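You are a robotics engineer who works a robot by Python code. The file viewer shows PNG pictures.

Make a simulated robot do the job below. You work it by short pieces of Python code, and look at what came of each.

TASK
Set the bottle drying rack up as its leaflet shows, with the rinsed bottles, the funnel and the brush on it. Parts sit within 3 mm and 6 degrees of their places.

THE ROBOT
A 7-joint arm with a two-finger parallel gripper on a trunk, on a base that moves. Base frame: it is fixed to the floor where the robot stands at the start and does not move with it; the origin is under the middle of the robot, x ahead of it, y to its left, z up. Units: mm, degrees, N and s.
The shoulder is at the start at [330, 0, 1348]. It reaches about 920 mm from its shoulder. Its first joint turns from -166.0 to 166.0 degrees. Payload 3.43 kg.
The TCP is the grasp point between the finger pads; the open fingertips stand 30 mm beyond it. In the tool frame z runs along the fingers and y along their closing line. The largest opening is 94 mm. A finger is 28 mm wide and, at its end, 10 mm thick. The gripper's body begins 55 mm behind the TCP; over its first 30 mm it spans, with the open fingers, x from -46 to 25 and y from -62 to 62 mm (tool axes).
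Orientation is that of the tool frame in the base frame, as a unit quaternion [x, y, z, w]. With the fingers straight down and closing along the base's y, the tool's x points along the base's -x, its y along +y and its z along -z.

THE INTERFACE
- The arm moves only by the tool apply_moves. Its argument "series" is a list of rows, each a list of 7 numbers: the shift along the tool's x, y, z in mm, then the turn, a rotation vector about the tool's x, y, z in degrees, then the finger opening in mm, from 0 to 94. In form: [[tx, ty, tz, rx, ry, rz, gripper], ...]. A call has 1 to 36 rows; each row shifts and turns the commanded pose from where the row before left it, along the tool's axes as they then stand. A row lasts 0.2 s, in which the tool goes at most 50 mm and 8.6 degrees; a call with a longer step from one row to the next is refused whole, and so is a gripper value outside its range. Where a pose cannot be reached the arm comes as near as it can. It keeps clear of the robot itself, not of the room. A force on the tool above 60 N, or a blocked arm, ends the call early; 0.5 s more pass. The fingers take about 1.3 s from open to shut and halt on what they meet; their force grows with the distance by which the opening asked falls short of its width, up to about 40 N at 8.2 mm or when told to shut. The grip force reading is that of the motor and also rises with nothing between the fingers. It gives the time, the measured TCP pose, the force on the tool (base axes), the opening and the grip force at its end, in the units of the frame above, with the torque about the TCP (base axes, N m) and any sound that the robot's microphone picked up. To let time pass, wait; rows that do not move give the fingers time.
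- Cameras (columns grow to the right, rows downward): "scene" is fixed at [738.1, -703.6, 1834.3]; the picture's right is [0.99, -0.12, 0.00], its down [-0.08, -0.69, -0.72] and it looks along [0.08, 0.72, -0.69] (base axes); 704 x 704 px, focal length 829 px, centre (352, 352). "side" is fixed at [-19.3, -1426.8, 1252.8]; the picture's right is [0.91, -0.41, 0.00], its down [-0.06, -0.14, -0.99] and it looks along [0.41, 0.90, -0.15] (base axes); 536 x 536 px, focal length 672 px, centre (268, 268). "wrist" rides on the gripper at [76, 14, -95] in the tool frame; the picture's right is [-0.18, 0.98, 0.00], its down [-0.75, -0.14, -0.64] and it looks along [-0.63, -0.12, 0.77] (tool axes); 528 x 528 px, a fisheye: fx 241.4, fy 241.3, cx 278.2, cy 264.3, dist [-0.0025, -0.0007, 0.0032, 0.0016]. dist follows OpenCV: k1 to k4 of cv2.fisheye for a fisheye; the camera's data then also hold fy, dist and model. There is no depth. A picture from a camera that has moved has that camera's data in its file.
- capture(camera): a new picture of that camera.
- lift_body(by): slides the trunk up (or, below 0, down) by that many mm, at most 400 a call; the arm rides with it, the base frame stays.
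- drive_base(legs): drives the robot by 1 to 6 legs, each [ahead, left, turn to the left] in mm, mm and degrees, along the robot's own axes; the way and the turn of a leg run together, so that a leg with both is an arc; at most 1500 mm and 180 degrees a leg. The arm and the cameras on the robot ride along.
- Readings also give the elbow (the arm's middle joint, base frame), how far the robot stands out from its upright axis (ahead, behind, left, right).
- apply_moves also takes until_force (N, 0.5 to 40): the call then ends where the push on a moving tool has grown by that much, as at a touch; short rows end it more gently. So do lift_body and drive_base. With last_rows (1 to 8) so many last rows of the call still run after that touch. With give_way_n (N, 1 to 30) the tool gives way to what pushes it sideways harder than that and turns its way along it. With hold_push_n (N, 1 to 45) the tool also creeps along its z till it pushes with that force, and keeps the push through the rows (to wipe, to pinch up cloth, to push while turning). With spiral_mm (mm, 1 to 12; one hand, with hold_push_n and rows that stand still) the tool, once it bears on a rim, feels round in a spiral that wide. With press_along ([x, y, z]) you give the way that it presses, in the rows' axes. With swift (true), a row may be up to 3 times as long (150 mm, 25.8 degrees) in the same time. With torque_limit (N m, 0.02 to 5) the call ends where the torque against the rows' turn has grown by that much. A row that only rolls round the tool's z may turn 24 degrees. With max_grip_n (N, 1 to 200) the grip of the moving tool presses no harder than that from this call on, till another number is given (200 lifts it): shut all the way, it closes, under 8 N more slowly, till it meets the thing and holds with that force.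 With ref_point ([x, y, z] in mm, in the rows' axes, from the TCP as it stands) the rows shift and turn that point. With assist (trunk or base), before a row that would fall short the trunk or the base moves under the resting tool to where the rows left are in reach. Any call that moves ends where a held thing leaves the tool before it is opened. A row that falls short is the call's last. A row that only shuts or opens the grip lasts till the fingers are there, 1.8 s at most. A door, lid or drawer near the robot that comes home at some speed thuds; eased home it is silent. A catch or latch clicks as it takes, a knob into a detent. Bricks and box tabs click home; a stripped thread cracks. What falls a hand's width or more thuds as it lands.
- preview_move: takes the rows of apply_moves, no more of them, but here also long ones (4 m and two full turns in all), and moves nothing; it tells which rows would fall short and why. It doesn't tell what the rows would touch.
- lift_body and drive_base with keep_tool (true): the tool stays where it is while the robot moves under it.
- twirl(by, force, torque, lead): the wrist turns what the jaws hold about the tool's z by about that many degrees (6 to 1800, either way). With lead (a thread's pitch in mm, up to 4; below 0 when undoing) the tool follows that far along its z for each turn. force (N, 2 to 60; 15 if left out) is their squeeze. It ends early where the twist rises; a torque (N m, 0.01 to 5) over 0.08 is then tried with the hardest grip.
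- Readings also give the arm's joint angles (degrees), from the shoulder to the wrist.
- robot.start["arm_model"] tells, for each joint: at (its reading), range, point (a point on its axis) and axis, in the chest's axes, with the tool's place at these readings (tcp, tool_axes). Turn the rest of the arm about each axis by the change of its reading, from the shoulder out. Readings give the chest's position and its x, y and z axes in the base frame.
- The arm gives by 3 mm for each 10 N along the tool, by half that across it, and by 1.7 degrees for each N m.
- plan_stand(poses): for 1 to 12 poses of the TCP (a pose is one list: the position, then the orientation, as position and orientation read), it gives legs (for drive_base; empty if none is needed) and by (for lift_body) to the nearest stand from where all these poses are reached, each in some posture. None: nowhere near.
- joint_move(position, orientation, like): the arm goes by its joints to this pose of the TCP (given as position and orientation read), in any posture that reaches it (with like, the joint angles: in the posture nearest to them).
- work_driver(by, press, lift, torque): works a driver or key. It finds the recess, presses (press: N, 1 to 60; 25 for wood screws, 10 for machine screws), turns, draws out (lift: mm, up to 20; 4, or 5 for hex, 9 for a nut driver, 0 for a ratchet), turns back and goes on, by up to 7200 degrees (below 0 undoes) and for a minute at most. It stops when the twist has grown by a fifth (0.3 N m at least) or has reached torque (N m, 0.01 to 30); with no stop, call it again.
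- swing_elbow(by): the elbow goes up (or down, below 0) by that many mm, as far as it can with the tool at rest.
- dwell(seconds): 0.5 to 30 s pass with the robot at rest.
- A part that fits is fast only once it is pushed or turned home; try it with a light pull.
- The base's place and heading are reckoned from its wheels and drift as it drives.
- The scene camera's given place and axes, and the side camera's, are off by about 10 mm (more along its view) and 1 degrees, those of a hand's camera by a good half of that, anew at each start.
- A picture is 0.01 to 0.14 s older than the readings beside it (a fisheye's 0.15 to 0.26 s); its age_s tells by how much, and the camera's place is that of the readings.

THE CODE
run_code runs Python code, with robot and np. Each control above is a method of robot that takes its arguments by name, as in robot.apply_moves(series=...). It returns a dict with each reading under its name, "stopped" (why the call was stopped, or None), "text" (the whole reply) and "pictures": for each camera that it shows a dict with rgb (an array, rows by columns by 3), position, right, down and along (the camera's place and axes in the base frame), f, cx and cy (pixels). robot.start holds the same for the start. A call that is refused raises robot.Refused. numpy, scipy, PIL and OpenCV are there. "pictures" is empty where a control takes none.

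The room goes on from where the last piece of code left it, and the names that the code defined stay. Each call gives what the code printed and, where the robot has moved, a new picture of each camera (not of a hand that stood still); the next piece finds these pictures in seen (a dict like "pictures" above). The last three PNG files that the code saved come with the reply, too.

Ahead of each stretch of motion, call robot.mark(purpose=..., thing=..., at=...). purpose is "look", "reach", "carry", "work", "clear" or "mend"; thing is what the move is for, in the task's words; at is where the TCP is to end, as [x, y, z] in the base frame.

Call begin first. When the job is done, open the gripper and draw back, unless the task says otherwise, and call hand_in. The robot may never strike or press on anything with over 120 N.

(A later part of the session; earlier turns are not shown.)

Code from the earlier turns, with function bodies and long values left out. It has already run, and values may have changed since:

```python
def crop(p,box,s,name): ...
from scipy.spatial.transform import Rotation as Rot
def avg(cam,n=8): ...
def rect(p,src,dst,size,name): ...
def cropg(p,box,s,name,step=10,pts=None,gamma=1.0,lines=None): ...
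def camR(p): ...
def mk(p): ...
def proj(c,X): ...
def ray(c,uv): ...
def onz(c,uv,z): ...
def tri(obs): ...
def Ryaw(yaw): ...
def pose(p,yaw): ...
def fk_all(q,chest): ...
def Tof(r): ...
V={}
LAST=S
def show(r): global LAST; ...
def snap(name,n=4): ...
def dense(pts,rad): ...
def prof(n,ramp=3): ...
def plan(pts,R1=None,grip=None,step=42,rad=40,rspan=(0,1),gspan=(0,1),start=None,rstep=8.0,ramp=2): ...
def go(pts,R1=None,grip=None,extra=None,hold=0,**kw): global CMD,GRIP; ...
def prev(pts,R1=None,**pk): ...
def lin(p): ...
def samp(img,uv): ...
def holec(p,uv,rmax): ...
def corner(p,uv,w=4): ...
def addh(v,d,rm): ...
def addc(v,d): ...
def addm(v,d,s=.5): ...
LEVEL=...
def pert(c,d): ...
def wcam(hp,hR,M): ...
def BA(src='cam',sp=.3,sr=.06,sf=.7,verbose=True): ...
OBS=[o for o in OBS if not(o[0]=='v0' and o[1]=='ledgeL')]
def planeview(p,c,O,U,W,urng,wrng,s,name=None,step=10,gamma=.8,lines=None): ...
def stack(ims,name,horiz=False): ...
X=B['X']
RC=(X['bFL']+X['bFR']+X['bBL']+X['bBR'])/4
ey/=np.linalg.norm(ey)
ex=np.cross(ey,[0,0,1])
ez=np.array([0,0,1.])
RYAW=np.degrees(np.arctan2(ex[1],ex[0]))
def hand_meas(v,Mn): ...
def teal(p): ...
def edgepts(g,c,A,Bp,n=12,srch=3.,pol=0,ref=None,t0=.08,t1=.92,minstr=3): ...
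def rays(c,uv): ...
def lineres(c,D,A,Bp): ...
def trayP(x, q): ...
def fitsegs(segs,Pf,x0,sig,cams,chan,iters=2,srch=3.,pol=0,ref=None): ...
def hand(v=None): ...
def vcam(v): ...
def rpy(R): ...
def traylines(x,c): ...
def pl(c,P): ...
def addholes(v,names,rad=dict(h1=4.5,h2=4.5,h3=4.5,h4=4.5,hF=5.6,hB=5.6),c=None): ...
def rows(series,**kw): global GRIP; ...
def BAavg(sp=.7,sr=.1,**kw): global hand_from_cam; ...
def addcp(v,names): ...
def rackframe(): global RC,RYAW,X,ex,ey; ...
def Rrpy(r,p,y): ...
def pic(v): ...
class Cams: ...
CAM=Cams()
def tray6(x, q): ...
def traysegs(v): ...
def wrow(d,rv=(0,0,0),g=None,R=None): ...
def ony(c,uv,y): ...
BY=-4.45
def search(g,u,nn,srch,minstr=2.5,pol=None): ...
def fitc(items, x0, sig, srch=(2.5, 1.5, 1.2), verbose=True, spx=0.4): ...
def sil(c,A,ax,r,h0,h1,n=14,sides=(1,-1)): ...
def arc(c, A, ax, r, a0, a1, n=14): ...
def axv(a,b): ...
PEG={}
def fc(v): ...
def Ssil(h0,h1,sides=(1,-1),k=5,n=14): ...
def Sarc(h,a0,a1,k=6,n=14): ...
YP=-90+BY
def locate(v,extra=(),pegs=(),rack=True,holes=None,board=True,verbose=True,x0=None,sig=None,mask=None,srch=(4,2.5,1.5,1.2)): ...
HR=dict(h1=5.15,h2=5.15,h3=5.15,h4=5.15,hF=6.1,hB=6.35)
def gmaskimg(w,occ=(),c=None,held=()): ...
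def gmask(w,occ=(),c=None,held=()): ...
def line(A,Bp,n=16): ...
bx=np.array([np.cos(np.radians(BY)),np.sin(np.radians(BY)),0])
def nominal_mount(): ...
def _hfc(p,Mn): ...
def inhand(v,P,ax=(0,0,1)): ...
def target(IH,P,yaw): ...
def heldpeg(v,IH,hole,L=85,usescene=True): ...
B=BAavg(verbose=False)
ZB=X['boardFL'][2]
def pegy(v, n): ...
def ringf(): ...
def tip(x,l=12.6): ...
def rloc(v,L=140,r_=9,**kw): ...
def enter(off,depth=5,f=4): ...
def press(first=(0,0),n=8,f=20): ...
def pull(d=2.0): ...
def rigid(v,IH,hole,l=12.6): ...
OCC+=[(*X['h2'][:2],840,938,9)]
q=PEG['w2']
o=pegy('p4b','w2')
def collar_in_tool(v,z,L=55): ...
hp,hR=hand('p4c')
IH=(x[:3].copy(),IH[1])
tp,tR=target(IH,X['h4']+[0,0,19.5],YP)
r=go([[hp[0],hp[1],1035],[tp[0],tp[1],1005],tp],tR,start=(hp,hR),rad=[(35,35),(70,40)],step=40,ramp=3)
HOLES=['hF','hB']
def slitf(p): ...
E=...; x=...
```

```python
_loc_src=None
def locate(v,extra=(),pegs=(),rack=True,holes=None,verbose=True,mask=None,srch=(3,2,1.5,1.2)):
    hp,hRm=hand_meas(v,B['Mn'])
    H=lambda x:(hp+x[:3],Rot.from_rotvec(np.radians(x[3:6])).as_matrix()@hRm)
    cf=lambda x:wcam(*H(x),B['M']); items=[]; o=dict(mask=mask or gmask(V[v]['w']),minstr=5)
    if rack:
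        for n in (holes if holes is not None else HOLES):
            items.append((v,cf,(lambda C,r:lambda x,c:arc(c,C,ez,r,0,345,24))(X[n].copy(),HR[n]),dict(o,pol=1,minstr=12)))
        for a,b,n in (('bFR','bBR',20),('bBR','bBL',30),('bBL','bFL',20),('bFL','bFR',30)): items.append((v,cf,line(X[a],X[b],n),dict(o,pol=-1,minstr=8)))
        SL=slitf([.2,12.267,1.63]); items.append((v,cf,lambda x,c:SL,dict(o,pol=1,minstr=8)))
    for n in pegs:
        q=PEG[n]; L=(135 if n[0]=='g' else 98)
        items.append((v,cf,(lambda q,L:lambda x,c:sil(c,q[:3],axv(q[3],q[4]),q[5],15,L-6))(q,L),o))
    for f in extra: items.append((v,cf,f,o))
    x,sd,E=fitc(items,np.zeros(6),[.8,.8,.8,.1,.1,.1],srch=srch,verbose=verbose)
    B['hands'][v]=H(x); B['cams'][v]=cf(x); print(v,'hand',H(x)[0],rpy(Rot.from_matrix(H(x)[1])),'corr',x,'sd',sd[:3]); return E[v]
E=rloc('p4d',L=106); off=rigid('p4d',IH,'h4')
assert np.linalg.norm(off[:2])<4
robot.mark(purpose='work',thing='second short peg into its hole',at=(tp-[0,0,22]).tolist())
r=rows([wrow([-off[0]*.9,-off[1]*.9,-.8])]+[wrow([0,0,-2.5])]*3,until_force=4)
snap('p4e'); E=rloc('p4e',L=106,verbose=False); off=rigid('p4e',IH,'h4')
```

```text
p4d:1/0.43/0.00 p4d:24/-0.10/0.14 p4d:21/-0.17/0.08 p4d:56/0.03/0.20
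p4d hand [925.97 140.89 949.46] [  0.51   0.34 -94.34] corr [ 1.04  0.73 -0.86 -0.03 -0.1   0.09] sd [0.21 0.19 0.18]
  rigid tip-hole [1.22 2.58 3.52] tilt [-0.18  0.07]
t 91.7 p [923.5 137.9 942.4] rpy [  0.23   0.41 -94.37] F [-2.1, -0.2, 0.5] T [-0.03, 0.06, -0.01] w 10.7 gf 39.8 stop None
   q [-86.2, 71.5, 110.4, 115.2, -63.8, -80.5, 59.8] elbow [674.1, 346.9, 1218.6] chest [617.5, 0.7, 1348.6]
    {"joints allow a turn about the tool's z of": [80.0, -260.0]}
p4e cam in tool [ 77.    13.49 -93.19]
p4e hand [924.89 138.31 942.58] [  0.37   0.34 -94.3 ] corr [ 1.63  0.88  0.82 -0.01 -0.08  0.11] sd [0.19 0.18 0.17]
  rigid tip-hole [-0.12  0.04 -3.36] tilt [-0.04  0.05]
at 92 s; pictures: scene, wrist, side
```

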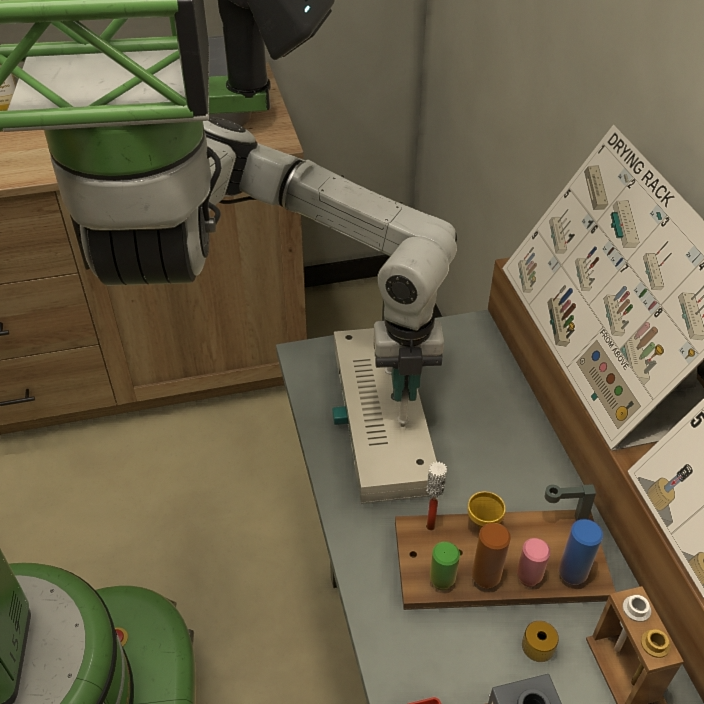

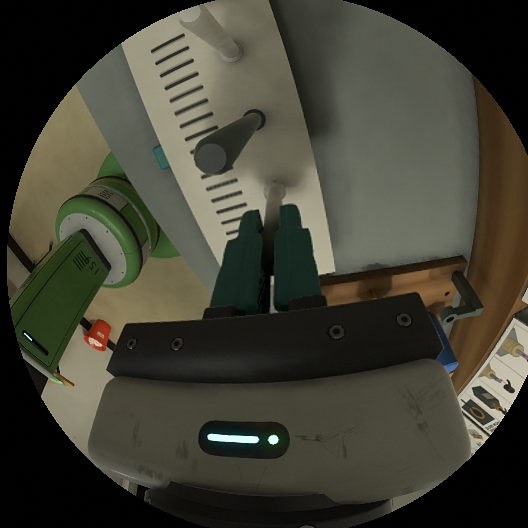

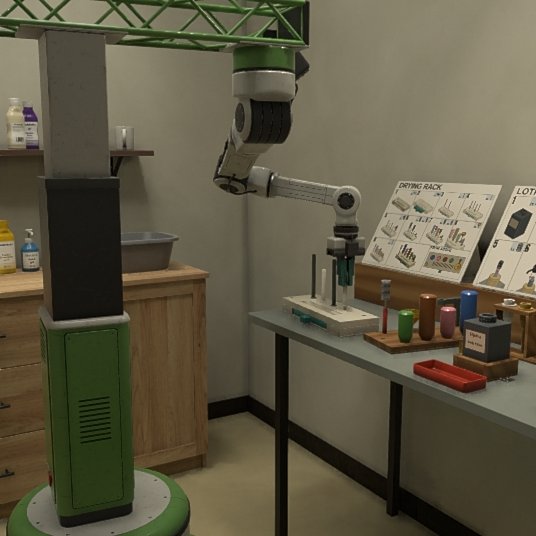

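```python
r=rows([wrow([0,0,-2.5])]*4+[wrow([0,0,-1.5])]*10,until_force=20)
snap('p4f'); E=rloc('p4f',L=106,verbose=False); off=rigid('p4f',IH,'h4')
if r.get('heard')=='snap' and r['stopped']: r=pull(2.4)
OCC+=[(*X['h4'][:2],840,938,9)]
q4=lambda x,y:(130+x/4-.5,50+y/4-.5)
addm('p4b',dict(ring=q4(590,435),boardBL=q4(951,203)),.5); addcp('p4b',['bBR','boardFL'])
addholes('p3b',['hF'],rad=HR); addcp('p3b',['bBR','bFR']); addm('p3b',dict(boardFL=q4(121,360),funnel=q4(800,383),pink=q4(1122,875)),.6)
B=BAavg(verbose=False); rackframe(); print(X['ring'],X['boardBL'],X['boardFL'],X['funnel'])
stack([planeview(pic(v),vcam(v),(0,0,X['ring'][2]+1),(1,0,0),(0,-1,0),(1085,1185),(30,75),11,step=5,gamma=.7) for v in ('p2a','p4b','p1a')],'a.png')
```

```text
t 94.6 p [924.6 137.3 929.4] rpy [  0.3    0.5  -94.46] F [0.2, 0.5, 1.9] T [0.01, 0.09, -0.03] w 10.7 gf 40.3 stop stopped in row 12: the force on the tool changed by as much as was asked; the commanded pose now lies on the row's line, as far along as the tool got
   q [-86.3, 70.6, 111.5, 114.1, -62.7, -79.6, 60.2] elbow [672.9, 342.4, 1211.6] chest [617.4, -0.7, 1347.0]
    {"joints allow a turn about the tool's z of": [80.0, -260.0], 'heard': 'snap', 'stopped in row 12': "the force on the tool changed by as much as was asked; the commanded pose now lies on the row's line, as far along as the tool got"}
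p4f cam in tool [ 77.67  13.38 -95.46]
p4f hand [924.91 138.27 929.76] [  0.39   0.37 -94.31] corr [ 0.54  1.16 -0.17 -0.05 -0.06  0.1 ] sd [0.18 0.16 0.17]
  rigid tip-hole [ -0.03   0.04 -16.19] tilt [-0.07  0.03]
t 95.7 p [924.5 136.8 929.4] rpy [  0.3    0.66 -94.37] F [-0.3, 2.5, -6.0] T [0.17, 0.01, -0.02] w 10.7 gf 40.8 stop None
   q [-86.1, 70.6, 111.5, 114.3, -62.3, -79.8, 59.7] elbow [675.5, 341.7, 1211.9] chest [617.5, -0.5, 1347.2]
    {'mean force': [-0.15, 1.38, -5.55], "joints allow a turn about the tool's z of": [80.0, -260.0]}
p4b bBR corner off [-0.39  1.07]
p4b boardFL corner off [-0.35  1.05]
p3b hF off [ 2.19 -0.68] r 6.06 n 40 rms 0.10
p3b bBR corner off [ 2.15 -1.12]
p3b bFR corner off [ 3.31 -2.97]
cam cost 72.76647169335966 n 474 195 mount [-2.76  2.37  0.03 -0.06  0.1  -0.31] sd [0.33 0.22 0.46 0.06 0.09 0.07] [ 73.33  16.41 -94.97]
rack [902.62 195.19 840.57] 0.7479302616632532 {'hB': (-35.8, 152.0), 'h1': (22.0, 122.1), 'h2': (21.9, 62.0), 'h3': (21.8, 1.9), 'h4': (21.9, -58.2), 'hF': (34.8, -135.2), 'bFL': (-59.9, 170.1), 'bBL': (59.8, 170.3), 'bFR': (-59.8, -170.3), 'bBR': (59.9, -170.0)}
[1103.73  -50.8   891.42] [1178.64  -36.72  813.52] [889.76 -15.04 815.27] [1011.97  -48.76  865.37]
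at 96 s; pictures: scene, wrist, side, a.png
```

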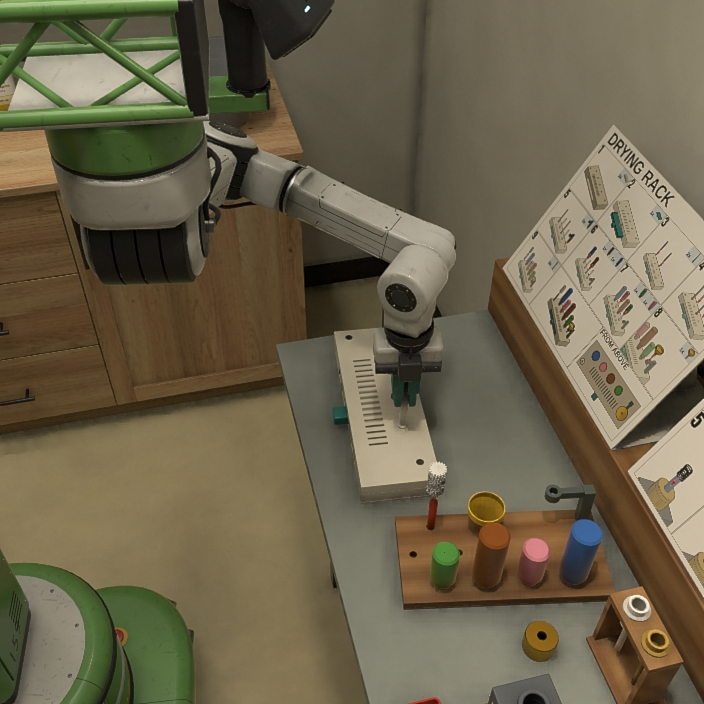

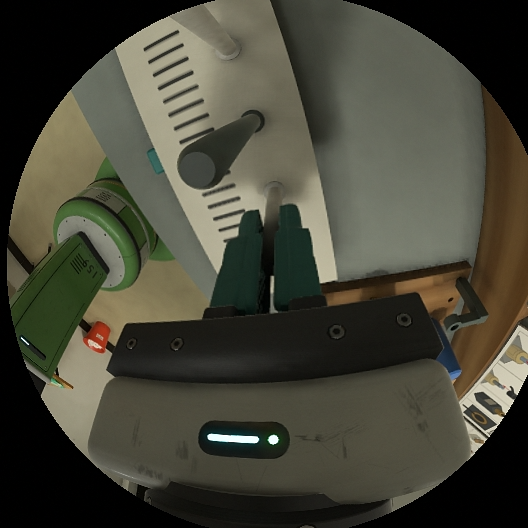

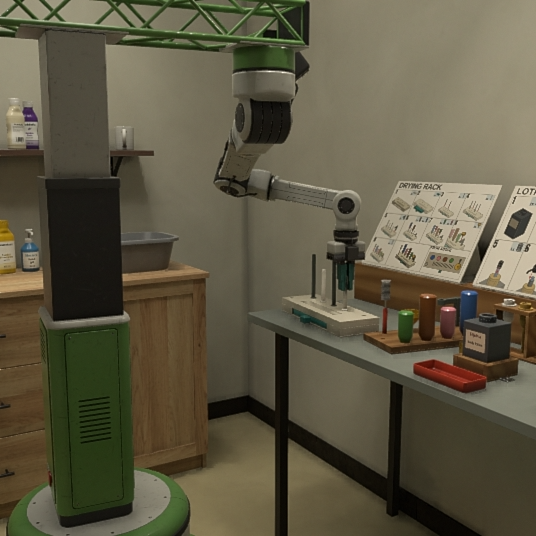

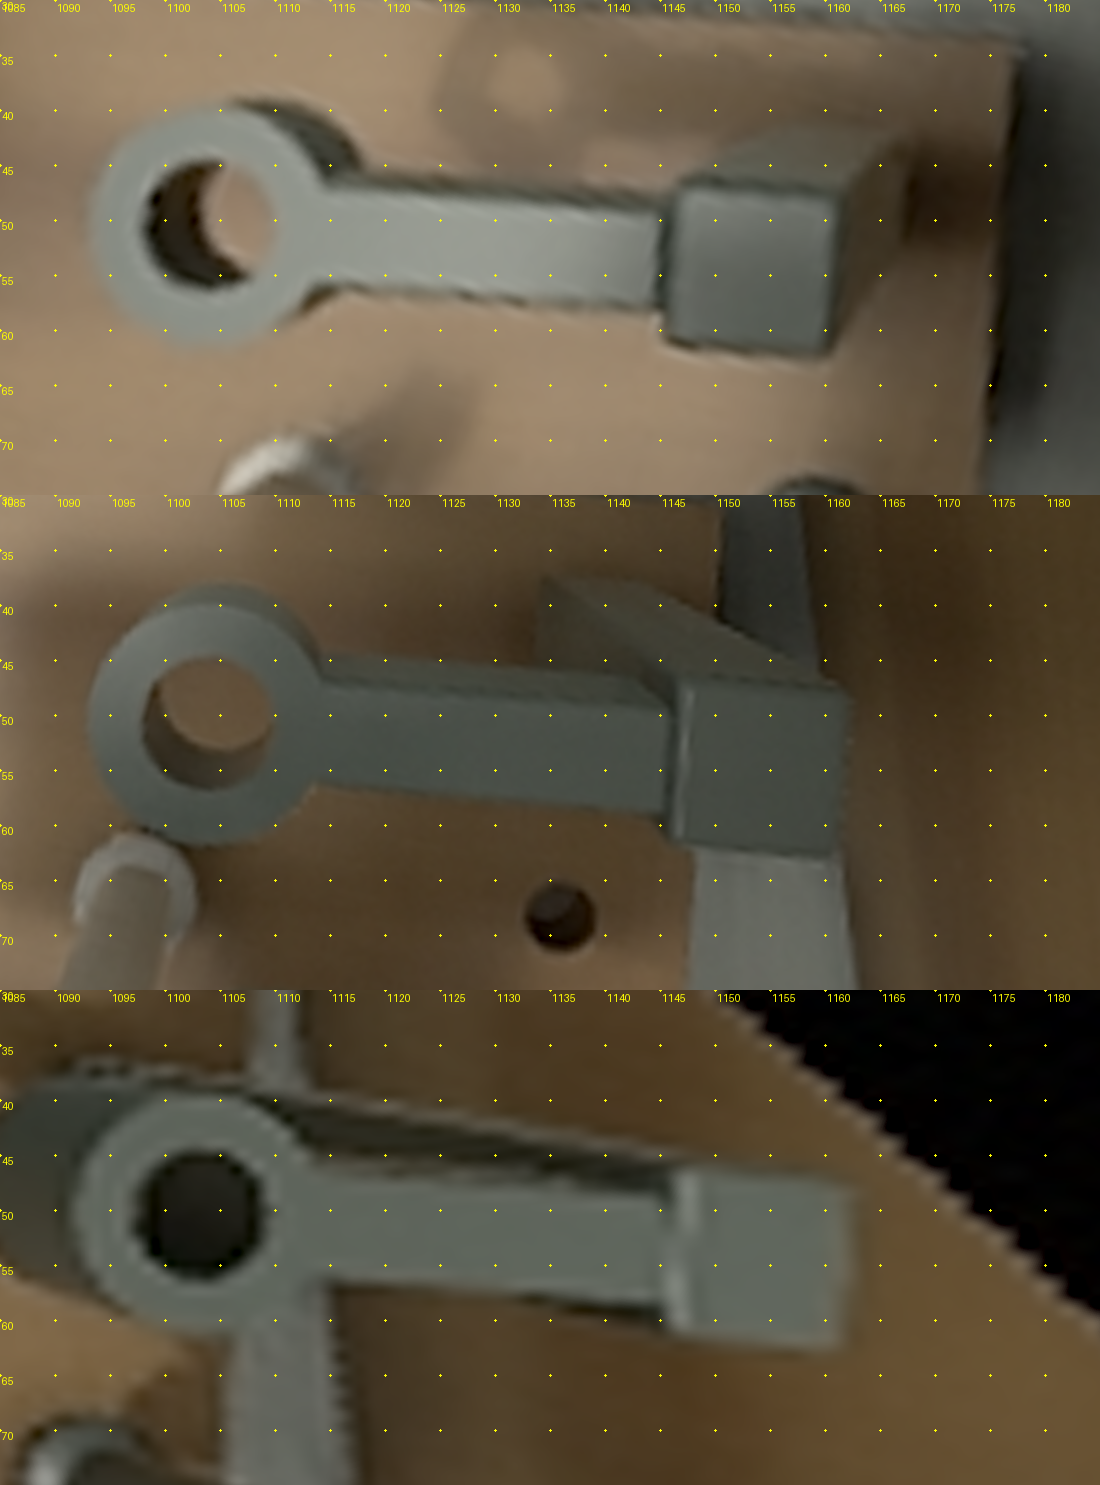

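```python
robot.mark(purpose='clear',thing='second short peg',at=[925,137,1000])
r=rows([wrow([0,0,0],g=28)])
hp,hR=hand(); POST=np.array([1153.5,-54.6,893.4])
robot.mark(purpose='reach',thing='funnel arm',at=[POST[0],POST[1],892])
r=go([[hp[0],hp[1],1015],[POST[0]-4,POST[1],1000],[POST[0],POST[1],938]],Ryaw(BY),grip=34,start=(hp,hR),rad=[(35,45),(60,40)],step=36,ramp=3,rspan=(.2,.88),rstep=8.5)
snap('h_a'); hp,hR=hand('h_a'); print(hp,rpy(hR))
def holderlines(P,yaw,c):
    a=np.radians(yaw); e1=np.array([np.cos(a),np.sin(a),0]); e2=np.cross(ez,e1); an=np.linspace(0,2*np.pi,30)[:,None]
    L=[[P+8*(i*e1+j*e2)+z*ez for i,j in ((1,1),(1,-1),(-1,-1),(-1,1),(1,1))] for z in (0,-76)]
    L+=[P-50*e1-2*ez+r_*(np.cos(an)*e1+np.sin(an)*e2) for r_ in (6,11)]
    return [pl(c,l) for l in L]
cropg(pic('h_a'),(170,70,380,300),6,'a.png',step=0,gamma=.7,lines=holderlines(POST,BY,vcam('h_a')))
```

```text
t 96.9 p [925.3 138.2 929. ] rpy [  0.13   0.82 -94.3 ] F [-0.5, 0.5, 0.6] T [0.04, 0.0, 0.02] w 27.9 gf 0.1 stop None
   q [-85.9, 70.6, 111.5, 114.1, -62.3, -79.9, 59.7] elbow [678.2, 342.7, 1212.6] chest [617.4, -0.7, 1347.2]
    {'mean force': [-0.15, 0.28, 0.13], "joints allow a turn about the tool's z of": [80.0, -260.0]}
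t 101.1 p [1151.7  -57.9  946.1] rpy [-0.68 -0.26 -4.58] F [-0.2, -0.2, -0.2] T [0.0, 0.0, 0.01] w 33.7 gf 0.1 stop None
   q [-36.6, 60.9, 81.5, 74.5, -60.2, -89.0, -31.3] elbow [900.5, 162.0, 1172.3] chest [618.5, -0.9, 1347.7]
    {"joints allow a turn about the tool's z of": [200.0, -170.0]}
   rows 19 miss [-1.8 -3.3  8.1] [-0.7  -0.2  -0.14]
h_a cam in tool [ 76.71  16.27 -94.84]
[1151.47  -57.63  946.23] [-0.66 -0.29 -4.63]
at 101 s; pictures: scene, wrist, side, a.png
```

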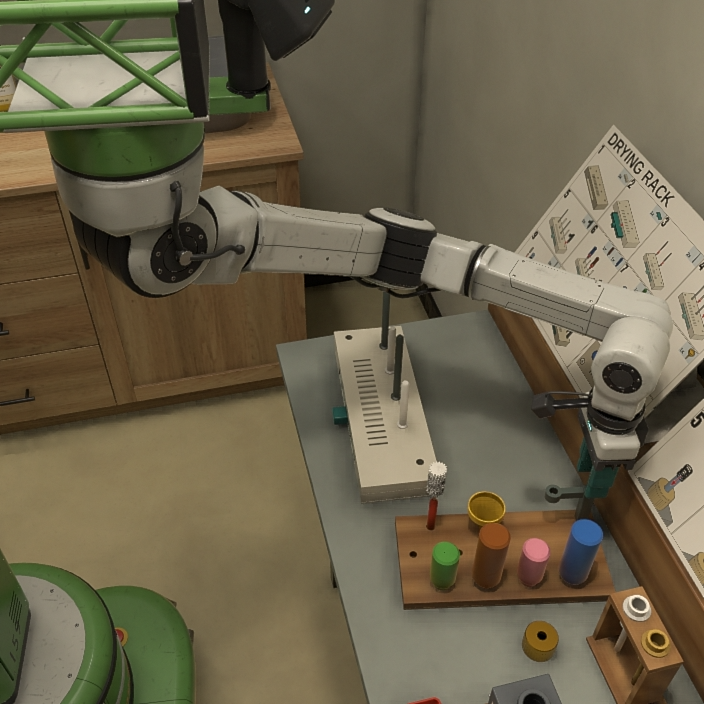

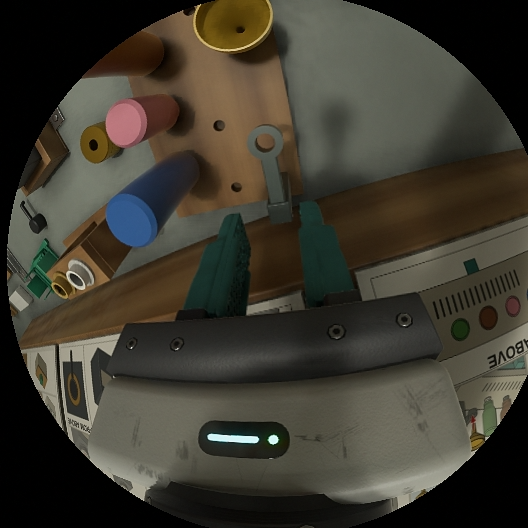

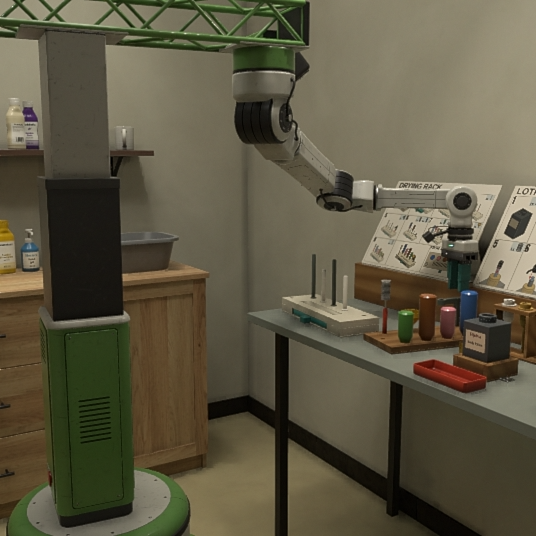

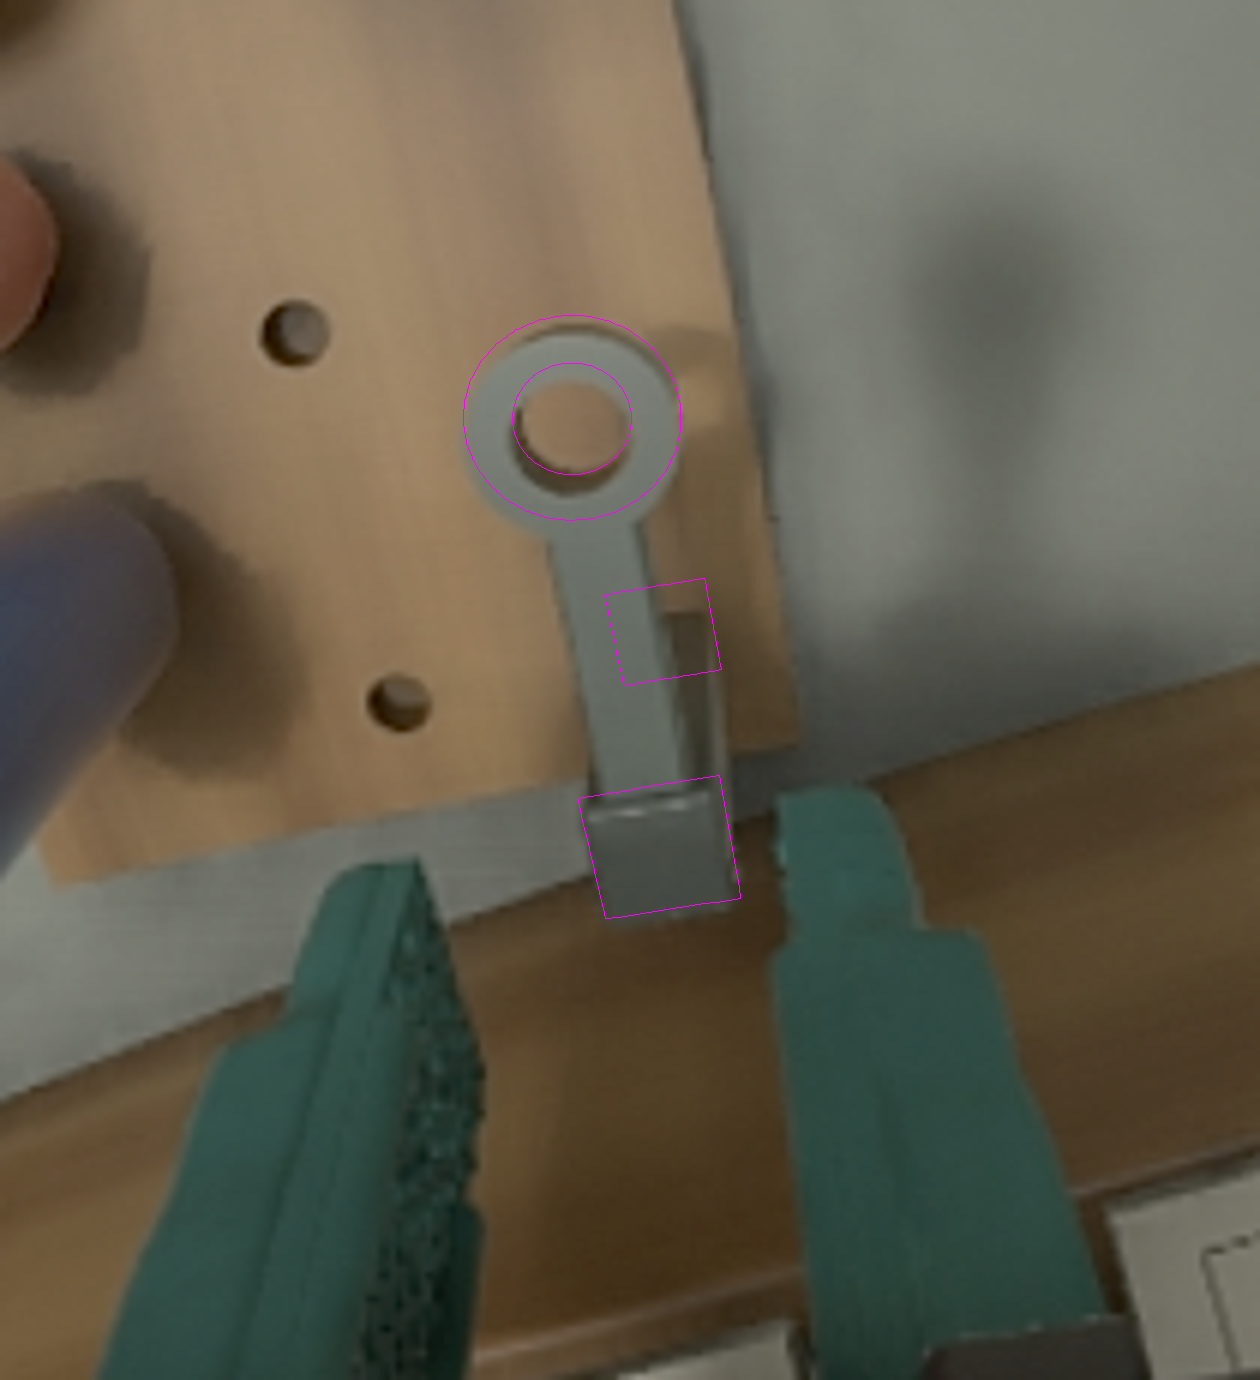

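```python
q6=lambda x,y:(170+x/6-.5,70+y/6-.5)
addm('h_a',dict(ring=q6(570,437),boardBL=q6(801,744),bg2=q6(399,703),bw2=q6(295,333),boardBR=q6(57,886)),.4)
addm('p4b',dict(bg2=q4(879,516),boardBR=q4(962,790)),.4)
for v,n,uv in (('scene_','bg1',(412.5,554.5)),('p4b','bg1',(106.5,231.5)),('p2a','bg1',(108.7,209)),('p3b','bg2',(464.5,171.5))):
    if v=='scene_': OBS.append(('scene',n,holec(pic('h_a:scene'),uv,4)[0],.3))
    else: OBS.append((v,n,holec(pic(v),uv,5)[0],.3))
    print(OBS[-1])
LEVEL[1]=['boardFL','boardFR','boardBL','boardBR','bg1','bg2']
B=BAavg(verbose=False); rackframe(); print(X['ring'],X['boardBL'],X['boardFL'],X['bg1'],X['bg2'])
v='h_a'; print(v,hand(v)[0],rpy(hand(v)[1]))
U=X['leafBR']-X['leafBL']; U[2]=0; U/=np.linalg.norm(U); W=tri([(B['cams']['scene'],(613,124.3)),(B['cams']['side'],(398.6,180.5))])[0]-X['leafBL']; W-=U*(W@U); W/=np.linalg.norm(W)
stack([planeview(pic('h_a'),vcam('h_a'),X['leafBR'],U,-W,(-180,0),(-110,0),7,step=10,gamma=.7),planeview(pic('p1d'),vcam('p1d'),X['leafBR'],U,-W,(-180,0),(-110,0),7,step=10,gamma=.7)],'a.png')
stack([planeview(pic(v),CAM[v],RC-22*ez,-ey,-ex,(-40,40),(50,95),10,step=5,gamma=.7) for v in ('p4f','h_a:scene')],'b.png')
cropg(pic('h_a'),(170,70,380,300),5,'c.png',step=0,gamma=.7,lines=holderlines(X['ring']+50*bx+2*ez,BY,vcam('h_a')))
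```

```text
('scene', 'bg1', array([412.79, 553.93]), 0.3)
('p4b', 'bg1', array([106.18, 231.28]), 0.3)
('p2a', 'bg1', array([108.73, 209.11]), 0.3)
('p3b', 'bg2', array([463.82, 170.57]), 0.3)
cam cost 78.87654097911724 n 504 210 mount [-2.67  2.46 -0.02 -0.04  0.08 -0.31] sd [0.32 0.22 0.45 0.05 0.08 0.07] [ 73.42  16.5  -95.02]
rack [902.67 195.19 840.55] 0.7529908991456652 {'hB': (-35.9, 152.1), 'h1': (22.0, 122.2), 'h2': (21.9, 62.0), 'h3': (21.8, 1.9), 'h4': (21.9, -58.2), 'hF': (34.8, -135.3), 'bFL': (-59.9, 170.1), 'bBL': (59.8, 170.3), 'bFR': (-59.8, -170.4), 'bBR': (59.9, -170.1)}
[1104.1   -50.84  891.54] [1178.24  -36.78  815.28] [889.83 -15.12 815.28] [905.   -80.72 815.28] [1153.63  -99.58  815.28]
h_a [1150.46  -57.07  946.37] [-0.65 -0.31 -4.58]
at 101 s; pictures: a.png, b.png, c.png
```

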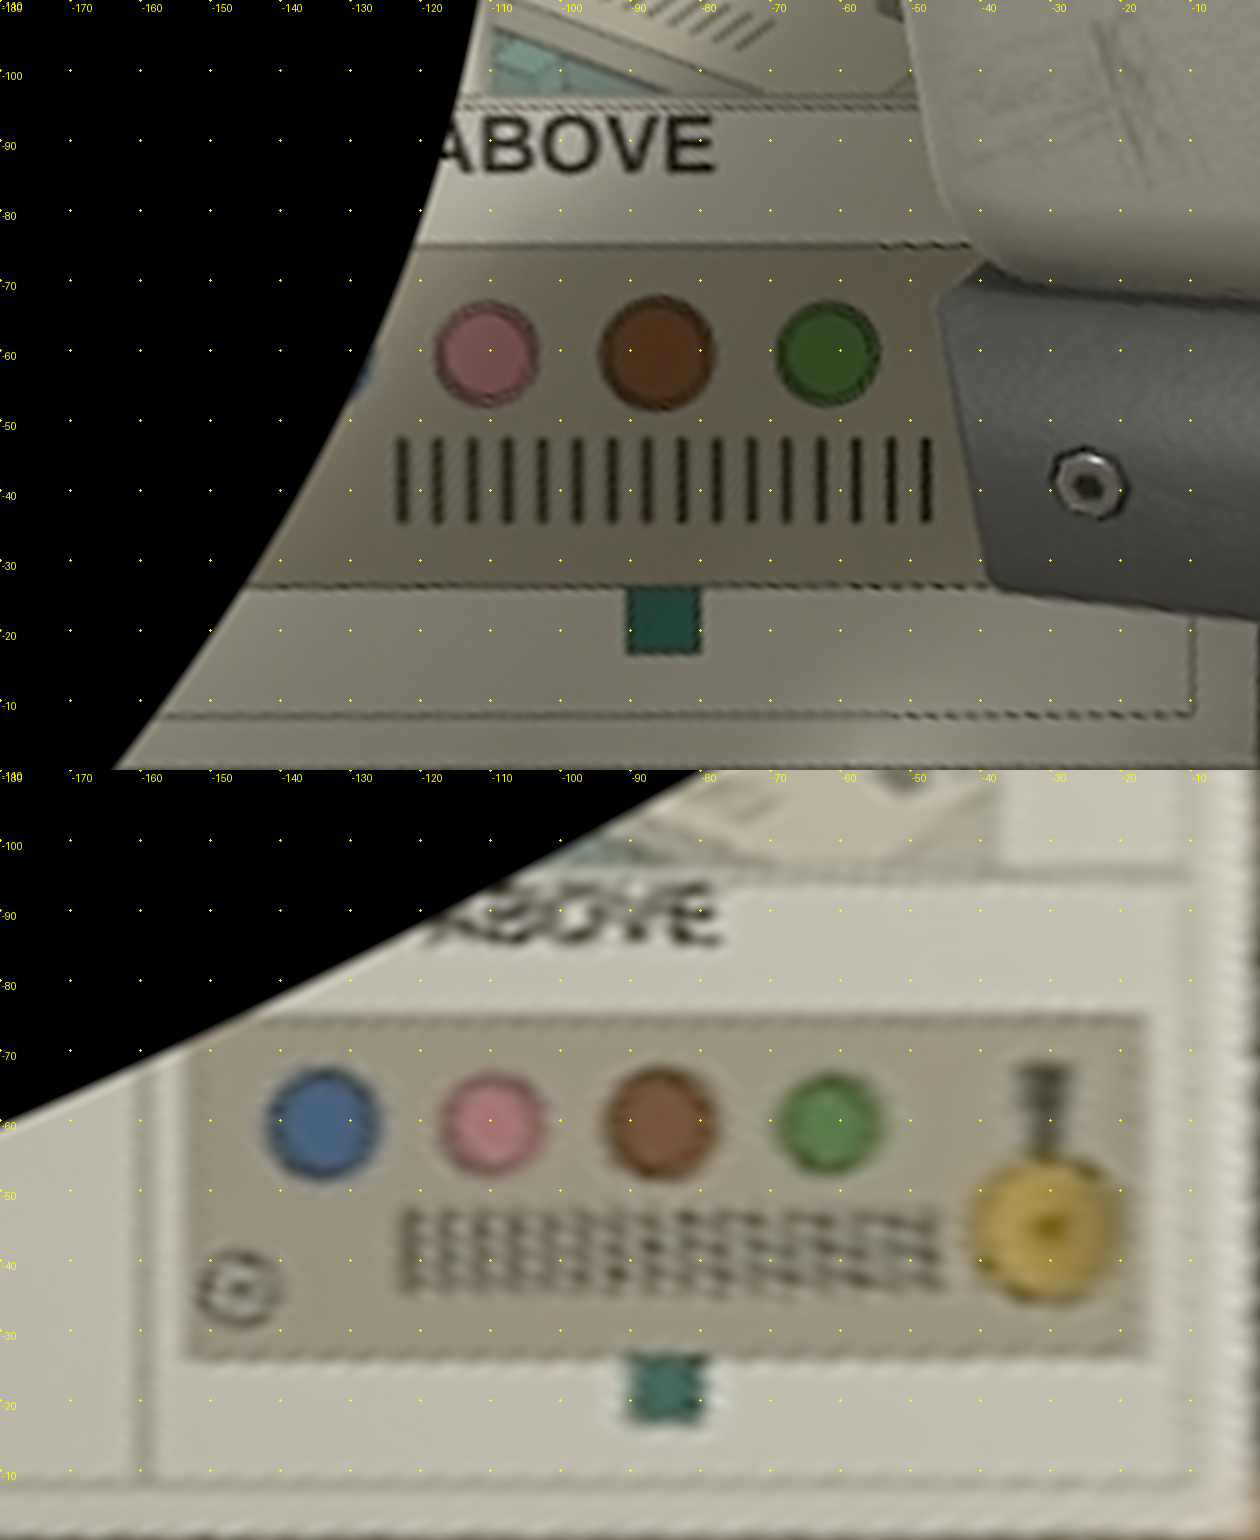

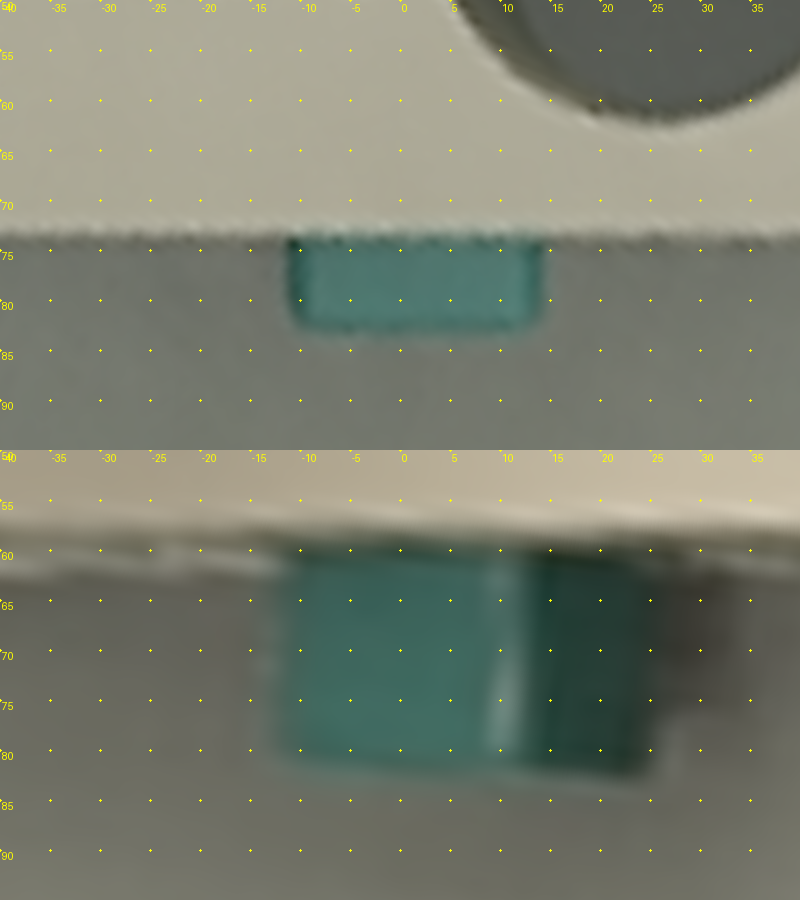

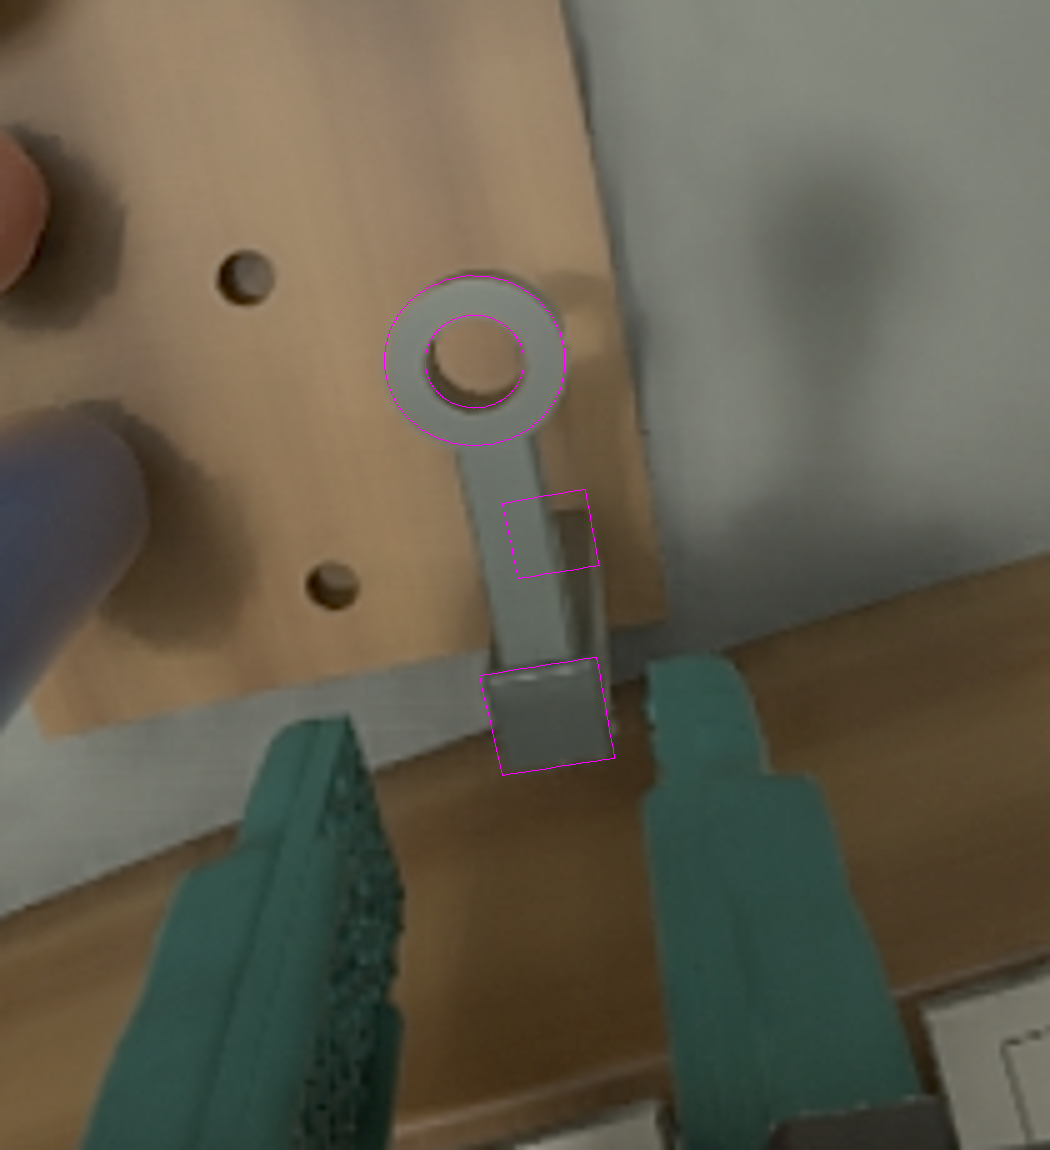

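```python
POST=X['ring']+50*bx+2*ez
tg=np.r_[POST[:2],893]
r=go([tg+[0,0,32],tg],Ryaw(BY),grip=34,start=hand('h_a'),step=20,rad=10,rspan=(0,.6))
RCMD=Ryaw(BY); RERR=[]
def note_err():
    e=(Tof(LAST)[1].inv()*RCMD).inv().as_rotvec(degrees=True); RERR.append(e); print('   tool-frame orientation error',e,'mean',np.mean(RERR,0))
note_err()
snap('h_b'); hp,hR=hand('h_b'); print(hp,rpy(hR))
def holder_in_tool(v,x0,post=True):
    cf=lambda x:B['M']; m=dict(mask=gmask(V[v]['w'])); up=np.array([0,0,-1.])
    e1=lambda x:np.array([np.cos(np.radians(x[3])),np.sin(np.radians(x[3])),0]); e2=lambda x:np.cross(ez,e1(x)); C=lambda x:x[:3]+50*e1(x)
    it=[(v,cf,lambda x,c:arc(c,C(x),up,x[4],0,345,24)),(v,cf,lambda x,c:arc(c,C(x),up,x[5],95,135,8)),(v,cf,lambda x,c:arc(c,C(x),up,x[5],-135,-95,8))]
    it+=[(v,cf,lambda x,c:line(x[:3]+38*e1(x)-5*e2(x),x[:3]+10*e1(x)-5*e2(x),10)(x,c),m)]
    x,sd,E=fitc(it,list(x0)+[6,11],[3,3,.7,2,.1,.1],srch=(5,3,1.5)); print('holder in tool',x,sd); return x,E[v]
x,E=holder_in_tool('h_b',list(hR.inv().apply(POST-2*ez-hp))+[0])
cropg(pic('h_b'),(170,70,380,300),5,'c.png',step=0,gamma=.7,pts=E,lines=holderlines(POST,BY,vcam('h_b')))
```

```text
t 102.3 p [1156.5  -54.2  891. ] rpy [-0.13  0.45 -4.7 ] F [-0.5, 0.2, 0.6] T [0.01, -0.01, 0.03] w 33.7 gf 0.1 stop None
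   q [-34.2, 58.1, 83.1, 66.4, -58.3, -83.3, -27.6] elbow [903.3, 147.8, 1156.7] chest [617.6, -0.2, 1348.0]
    {"joints allow a turn about the tool's z of": [200.0, -160.0]}
   rows 4 miss [ 2.55  0.52 -2.  ] [-0.1   0.46 -0.25]
   tool-frame orientation error [0.13 0.45 0.25] mean [0.13 0.45 0.25]
h_b cam in tool [ 75.87  15.28 -94.54]
[1156.75  -54.44  891.06] [-0.15  0.38 -4.67]
   h_b:24/-0.03/0.15 h_b:8/0.11/0.13 h_b:5/-0.01/0.13 h_b:9/0.04/0.57
holder in tool [ 2.48  0.85 -0.07 -0.43  6.07 10.9 ] [0.13 0.24 0.54 0.24 0.05 0.07]
at 102 s; pictures: scene, wrist, side, c.png
```

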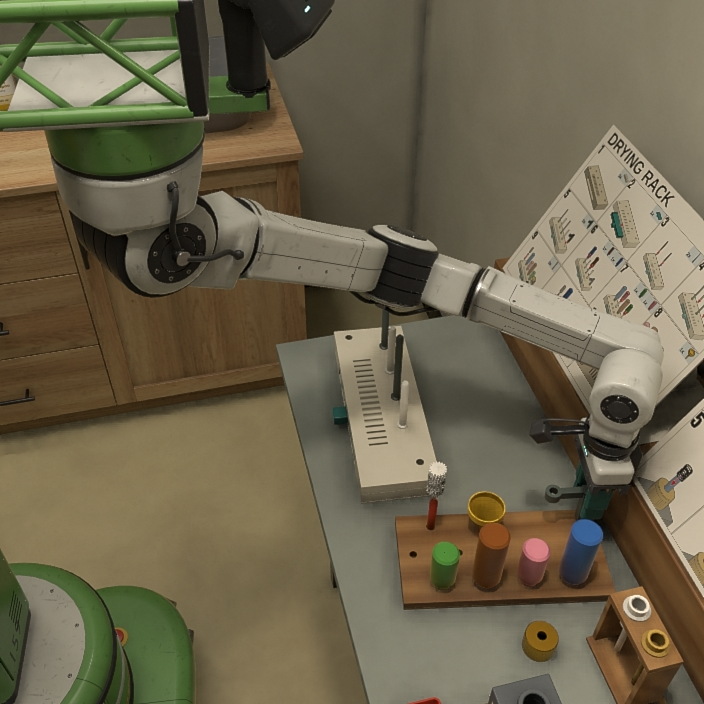

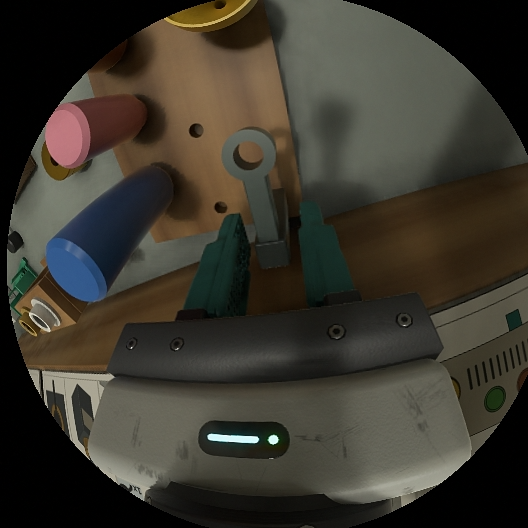

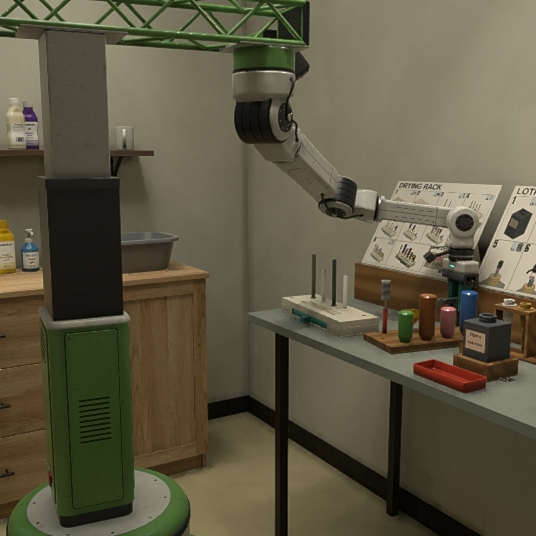

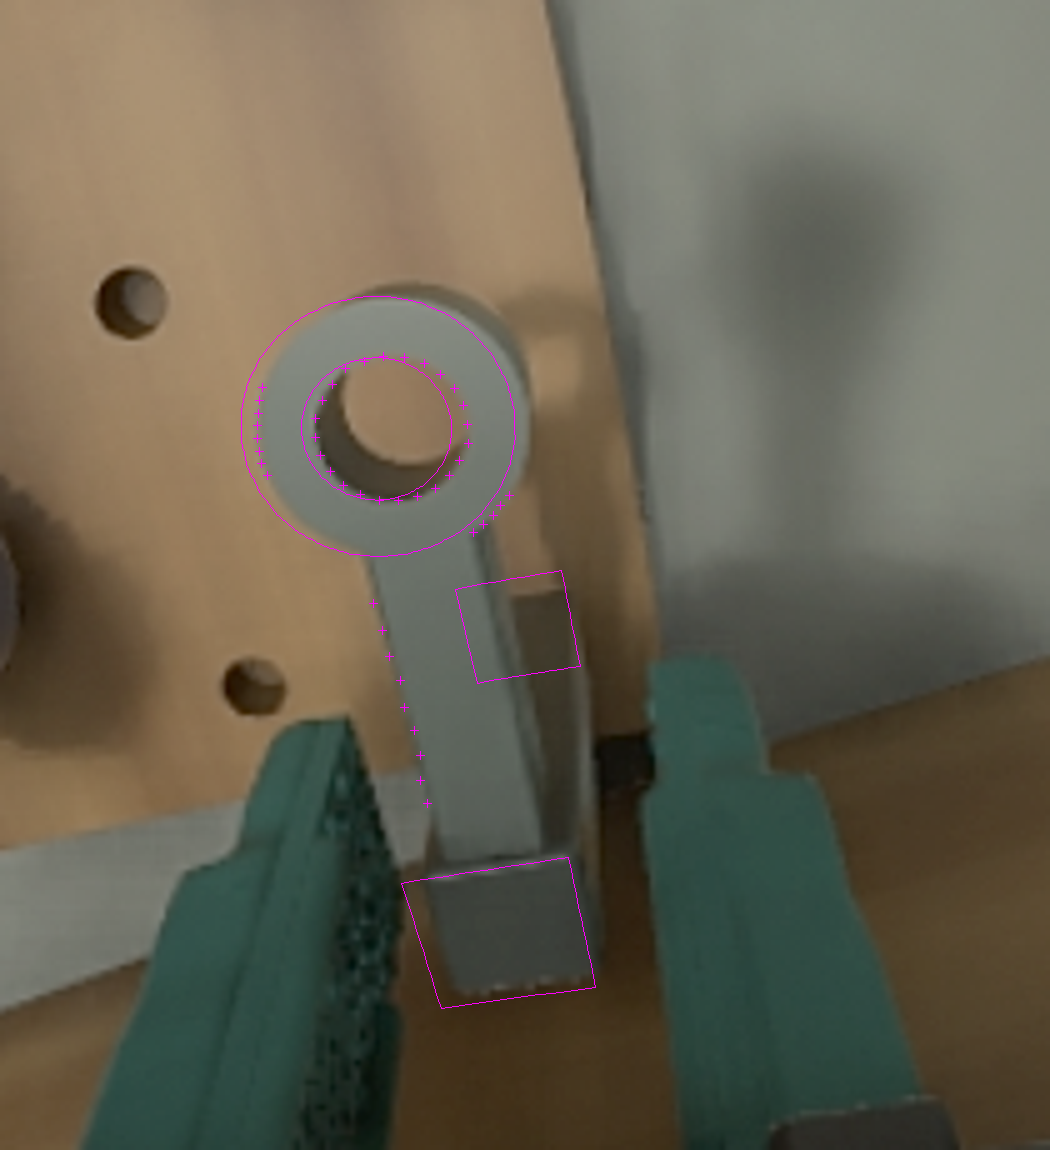

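```python
r=rows([[2,1.0,0,0,0,0,26],[0,0,0,0,0,0,0]]); note_err()
snap('h_c'); assert 13<r['width']<18
hp,hR=hand('h_c'); print(hp,rpy(hR))
xh,E=holder_in_tool('h_c',[.5,0,0,0])
ax=hR.inv().apply(ez); IH=(xh[:3]-ax*(X['ring'][2]-799.5),ax); print(IH)
tp,tR=target(IH,X['hF']+[0,0,13],RYAW+xh[3]); print(tp,rpy(tR))
robot.mark(purpose='carry',thing='funnel arm',at=(tp-[0,0,38]).tolist())
r=go([[hp[0],hp[1],985],[tp[0],tp[1],985],tp],tR,start=(hp,hR),rad=[(45,45),(60,28)],step=38,ramp=3,rspan=(.25,.9))
snap('h_d'); HOLES=['hB']
hp,hR=hand('h_d'); HM=[(0,0,0,95,12),(50,0,0,18,12),(35,0,0,12,8),(20,0,0,12,8)]
E=locate('h_d',mask=gmask(V['h_d']['w'],OCC,vcam('h_d'),held=HM)); off=rigid('h_d',IH,'hF',0)
x2,E2=holder_in_tool('h_d',xh[:4])
cropg(pic('h_d'),(150,0,450,300),4.5,'a.png',step=0,gamma=.9,pts=E+E2)
u=proj(CAM['p1d:scene'],X['hF']+[0,0,20]).astype(int); cropg(pic('h_d:scene'),(u[0]-40,u[1]-50,u[0]+30,u[1]+25),13,'b.png')
u=proj(CAM['p1d:side'],X['hF']+[0,0,20]).astype(int); cropg(pic('h_d:side'),(u[0]-30,u[1]-45,u[0]+25,u[1]+15),16,'c.png')
```

```text
t 103.2 p [1156.4  -53.5  893.3] rpy [-0.24  0.33 -4.7 ] F [0.5, -0.3, 0.3] T [-0.05, -0.03, -0.04] w 15.1 gf 39.8 stop None
   q [-34.8, 58.0, 83.3, 67.1, -58.2, -83.4, -27.7] elbow [898.2, 150.3, 1156.3] chest [617.6, -0.3, 1348.0]
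    {"joints allow a turn about the tool's z of": [200.0, -160.0]}
   tool-frame orientation error [0.24 0.33 0.25] mean [0.19 0.39 0.25]
h_c cam in tool [ 78.23  15.79 -93.61]
[1155.46  -53.37  892.88] [-0.24  0.27 -4.69]
   h_c:24/-0.03/0.14 h_c:8/0.05/0.12 h_c:6/-0.15/0.36 h_c:3/-0.00/0.05
holder in tool [ 0.1  -0.22 -0.19 -0.03  6.1  10.98] [0.14 0.34 0.53 0.37 0.05 0.07]
(array([-0.33,  0.16, 91.85]), array([ 0., -0., -1.]))
[939.39  60.63 945.39] [-0.24  0.27  0.72]
t 106.2 p [937.   60.1 944.4] rpy [0.   0.23 0.69] F [0.0, 0.2, -0.5] T [0.02, 0.0, 0.03] w 15.0 gf 40.1 stop None
   q [-80.3, 57.6, 102.7, 117.9, -56.0, -95.1, -40.7] elbow [706.0, 298.8, 1145.4] chest [617.5, -0.1, 1347.9]
    {"joints allow a turn about the tool's z of": [150.0, -150.0]}
   rows 13 miss [-2.39 -0.53 -0.99] [ 0.24 -0.04 -0.04]
h_d cam in tool [ 76.1   15.61 -94.8 ]
   h_d:7/0.30/0.08 h_d:9/-0.07/0.11 h_d:20/-0.02/0.11 h_d:96/-0.00/0.14
h_d hand [936.55  59.93 945.66] [-0.13  0.3   0.76] corr [-0.37 -0.09  1.19 -0.11  0.05  0.07] sd [0.21 0.14 0.21]
  rigid tip-hole [-2.89 -0.53 13.28] tilt [ 0.03 -0.11]
   h_d:21/0.04/0.37 h_d:2/-0.01/0.05 h_d:5/-0.02/0.21 h_d:3/0.02/0.10
holder in tool [ 0.18  0.32 -0.45 -0.53  6.1  11.  ] [0.15 0.36 0.55 0.38 0.05 0.07]
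at 106 s; pictures: scene, wrist, side, a.png, b.png, c.png
```

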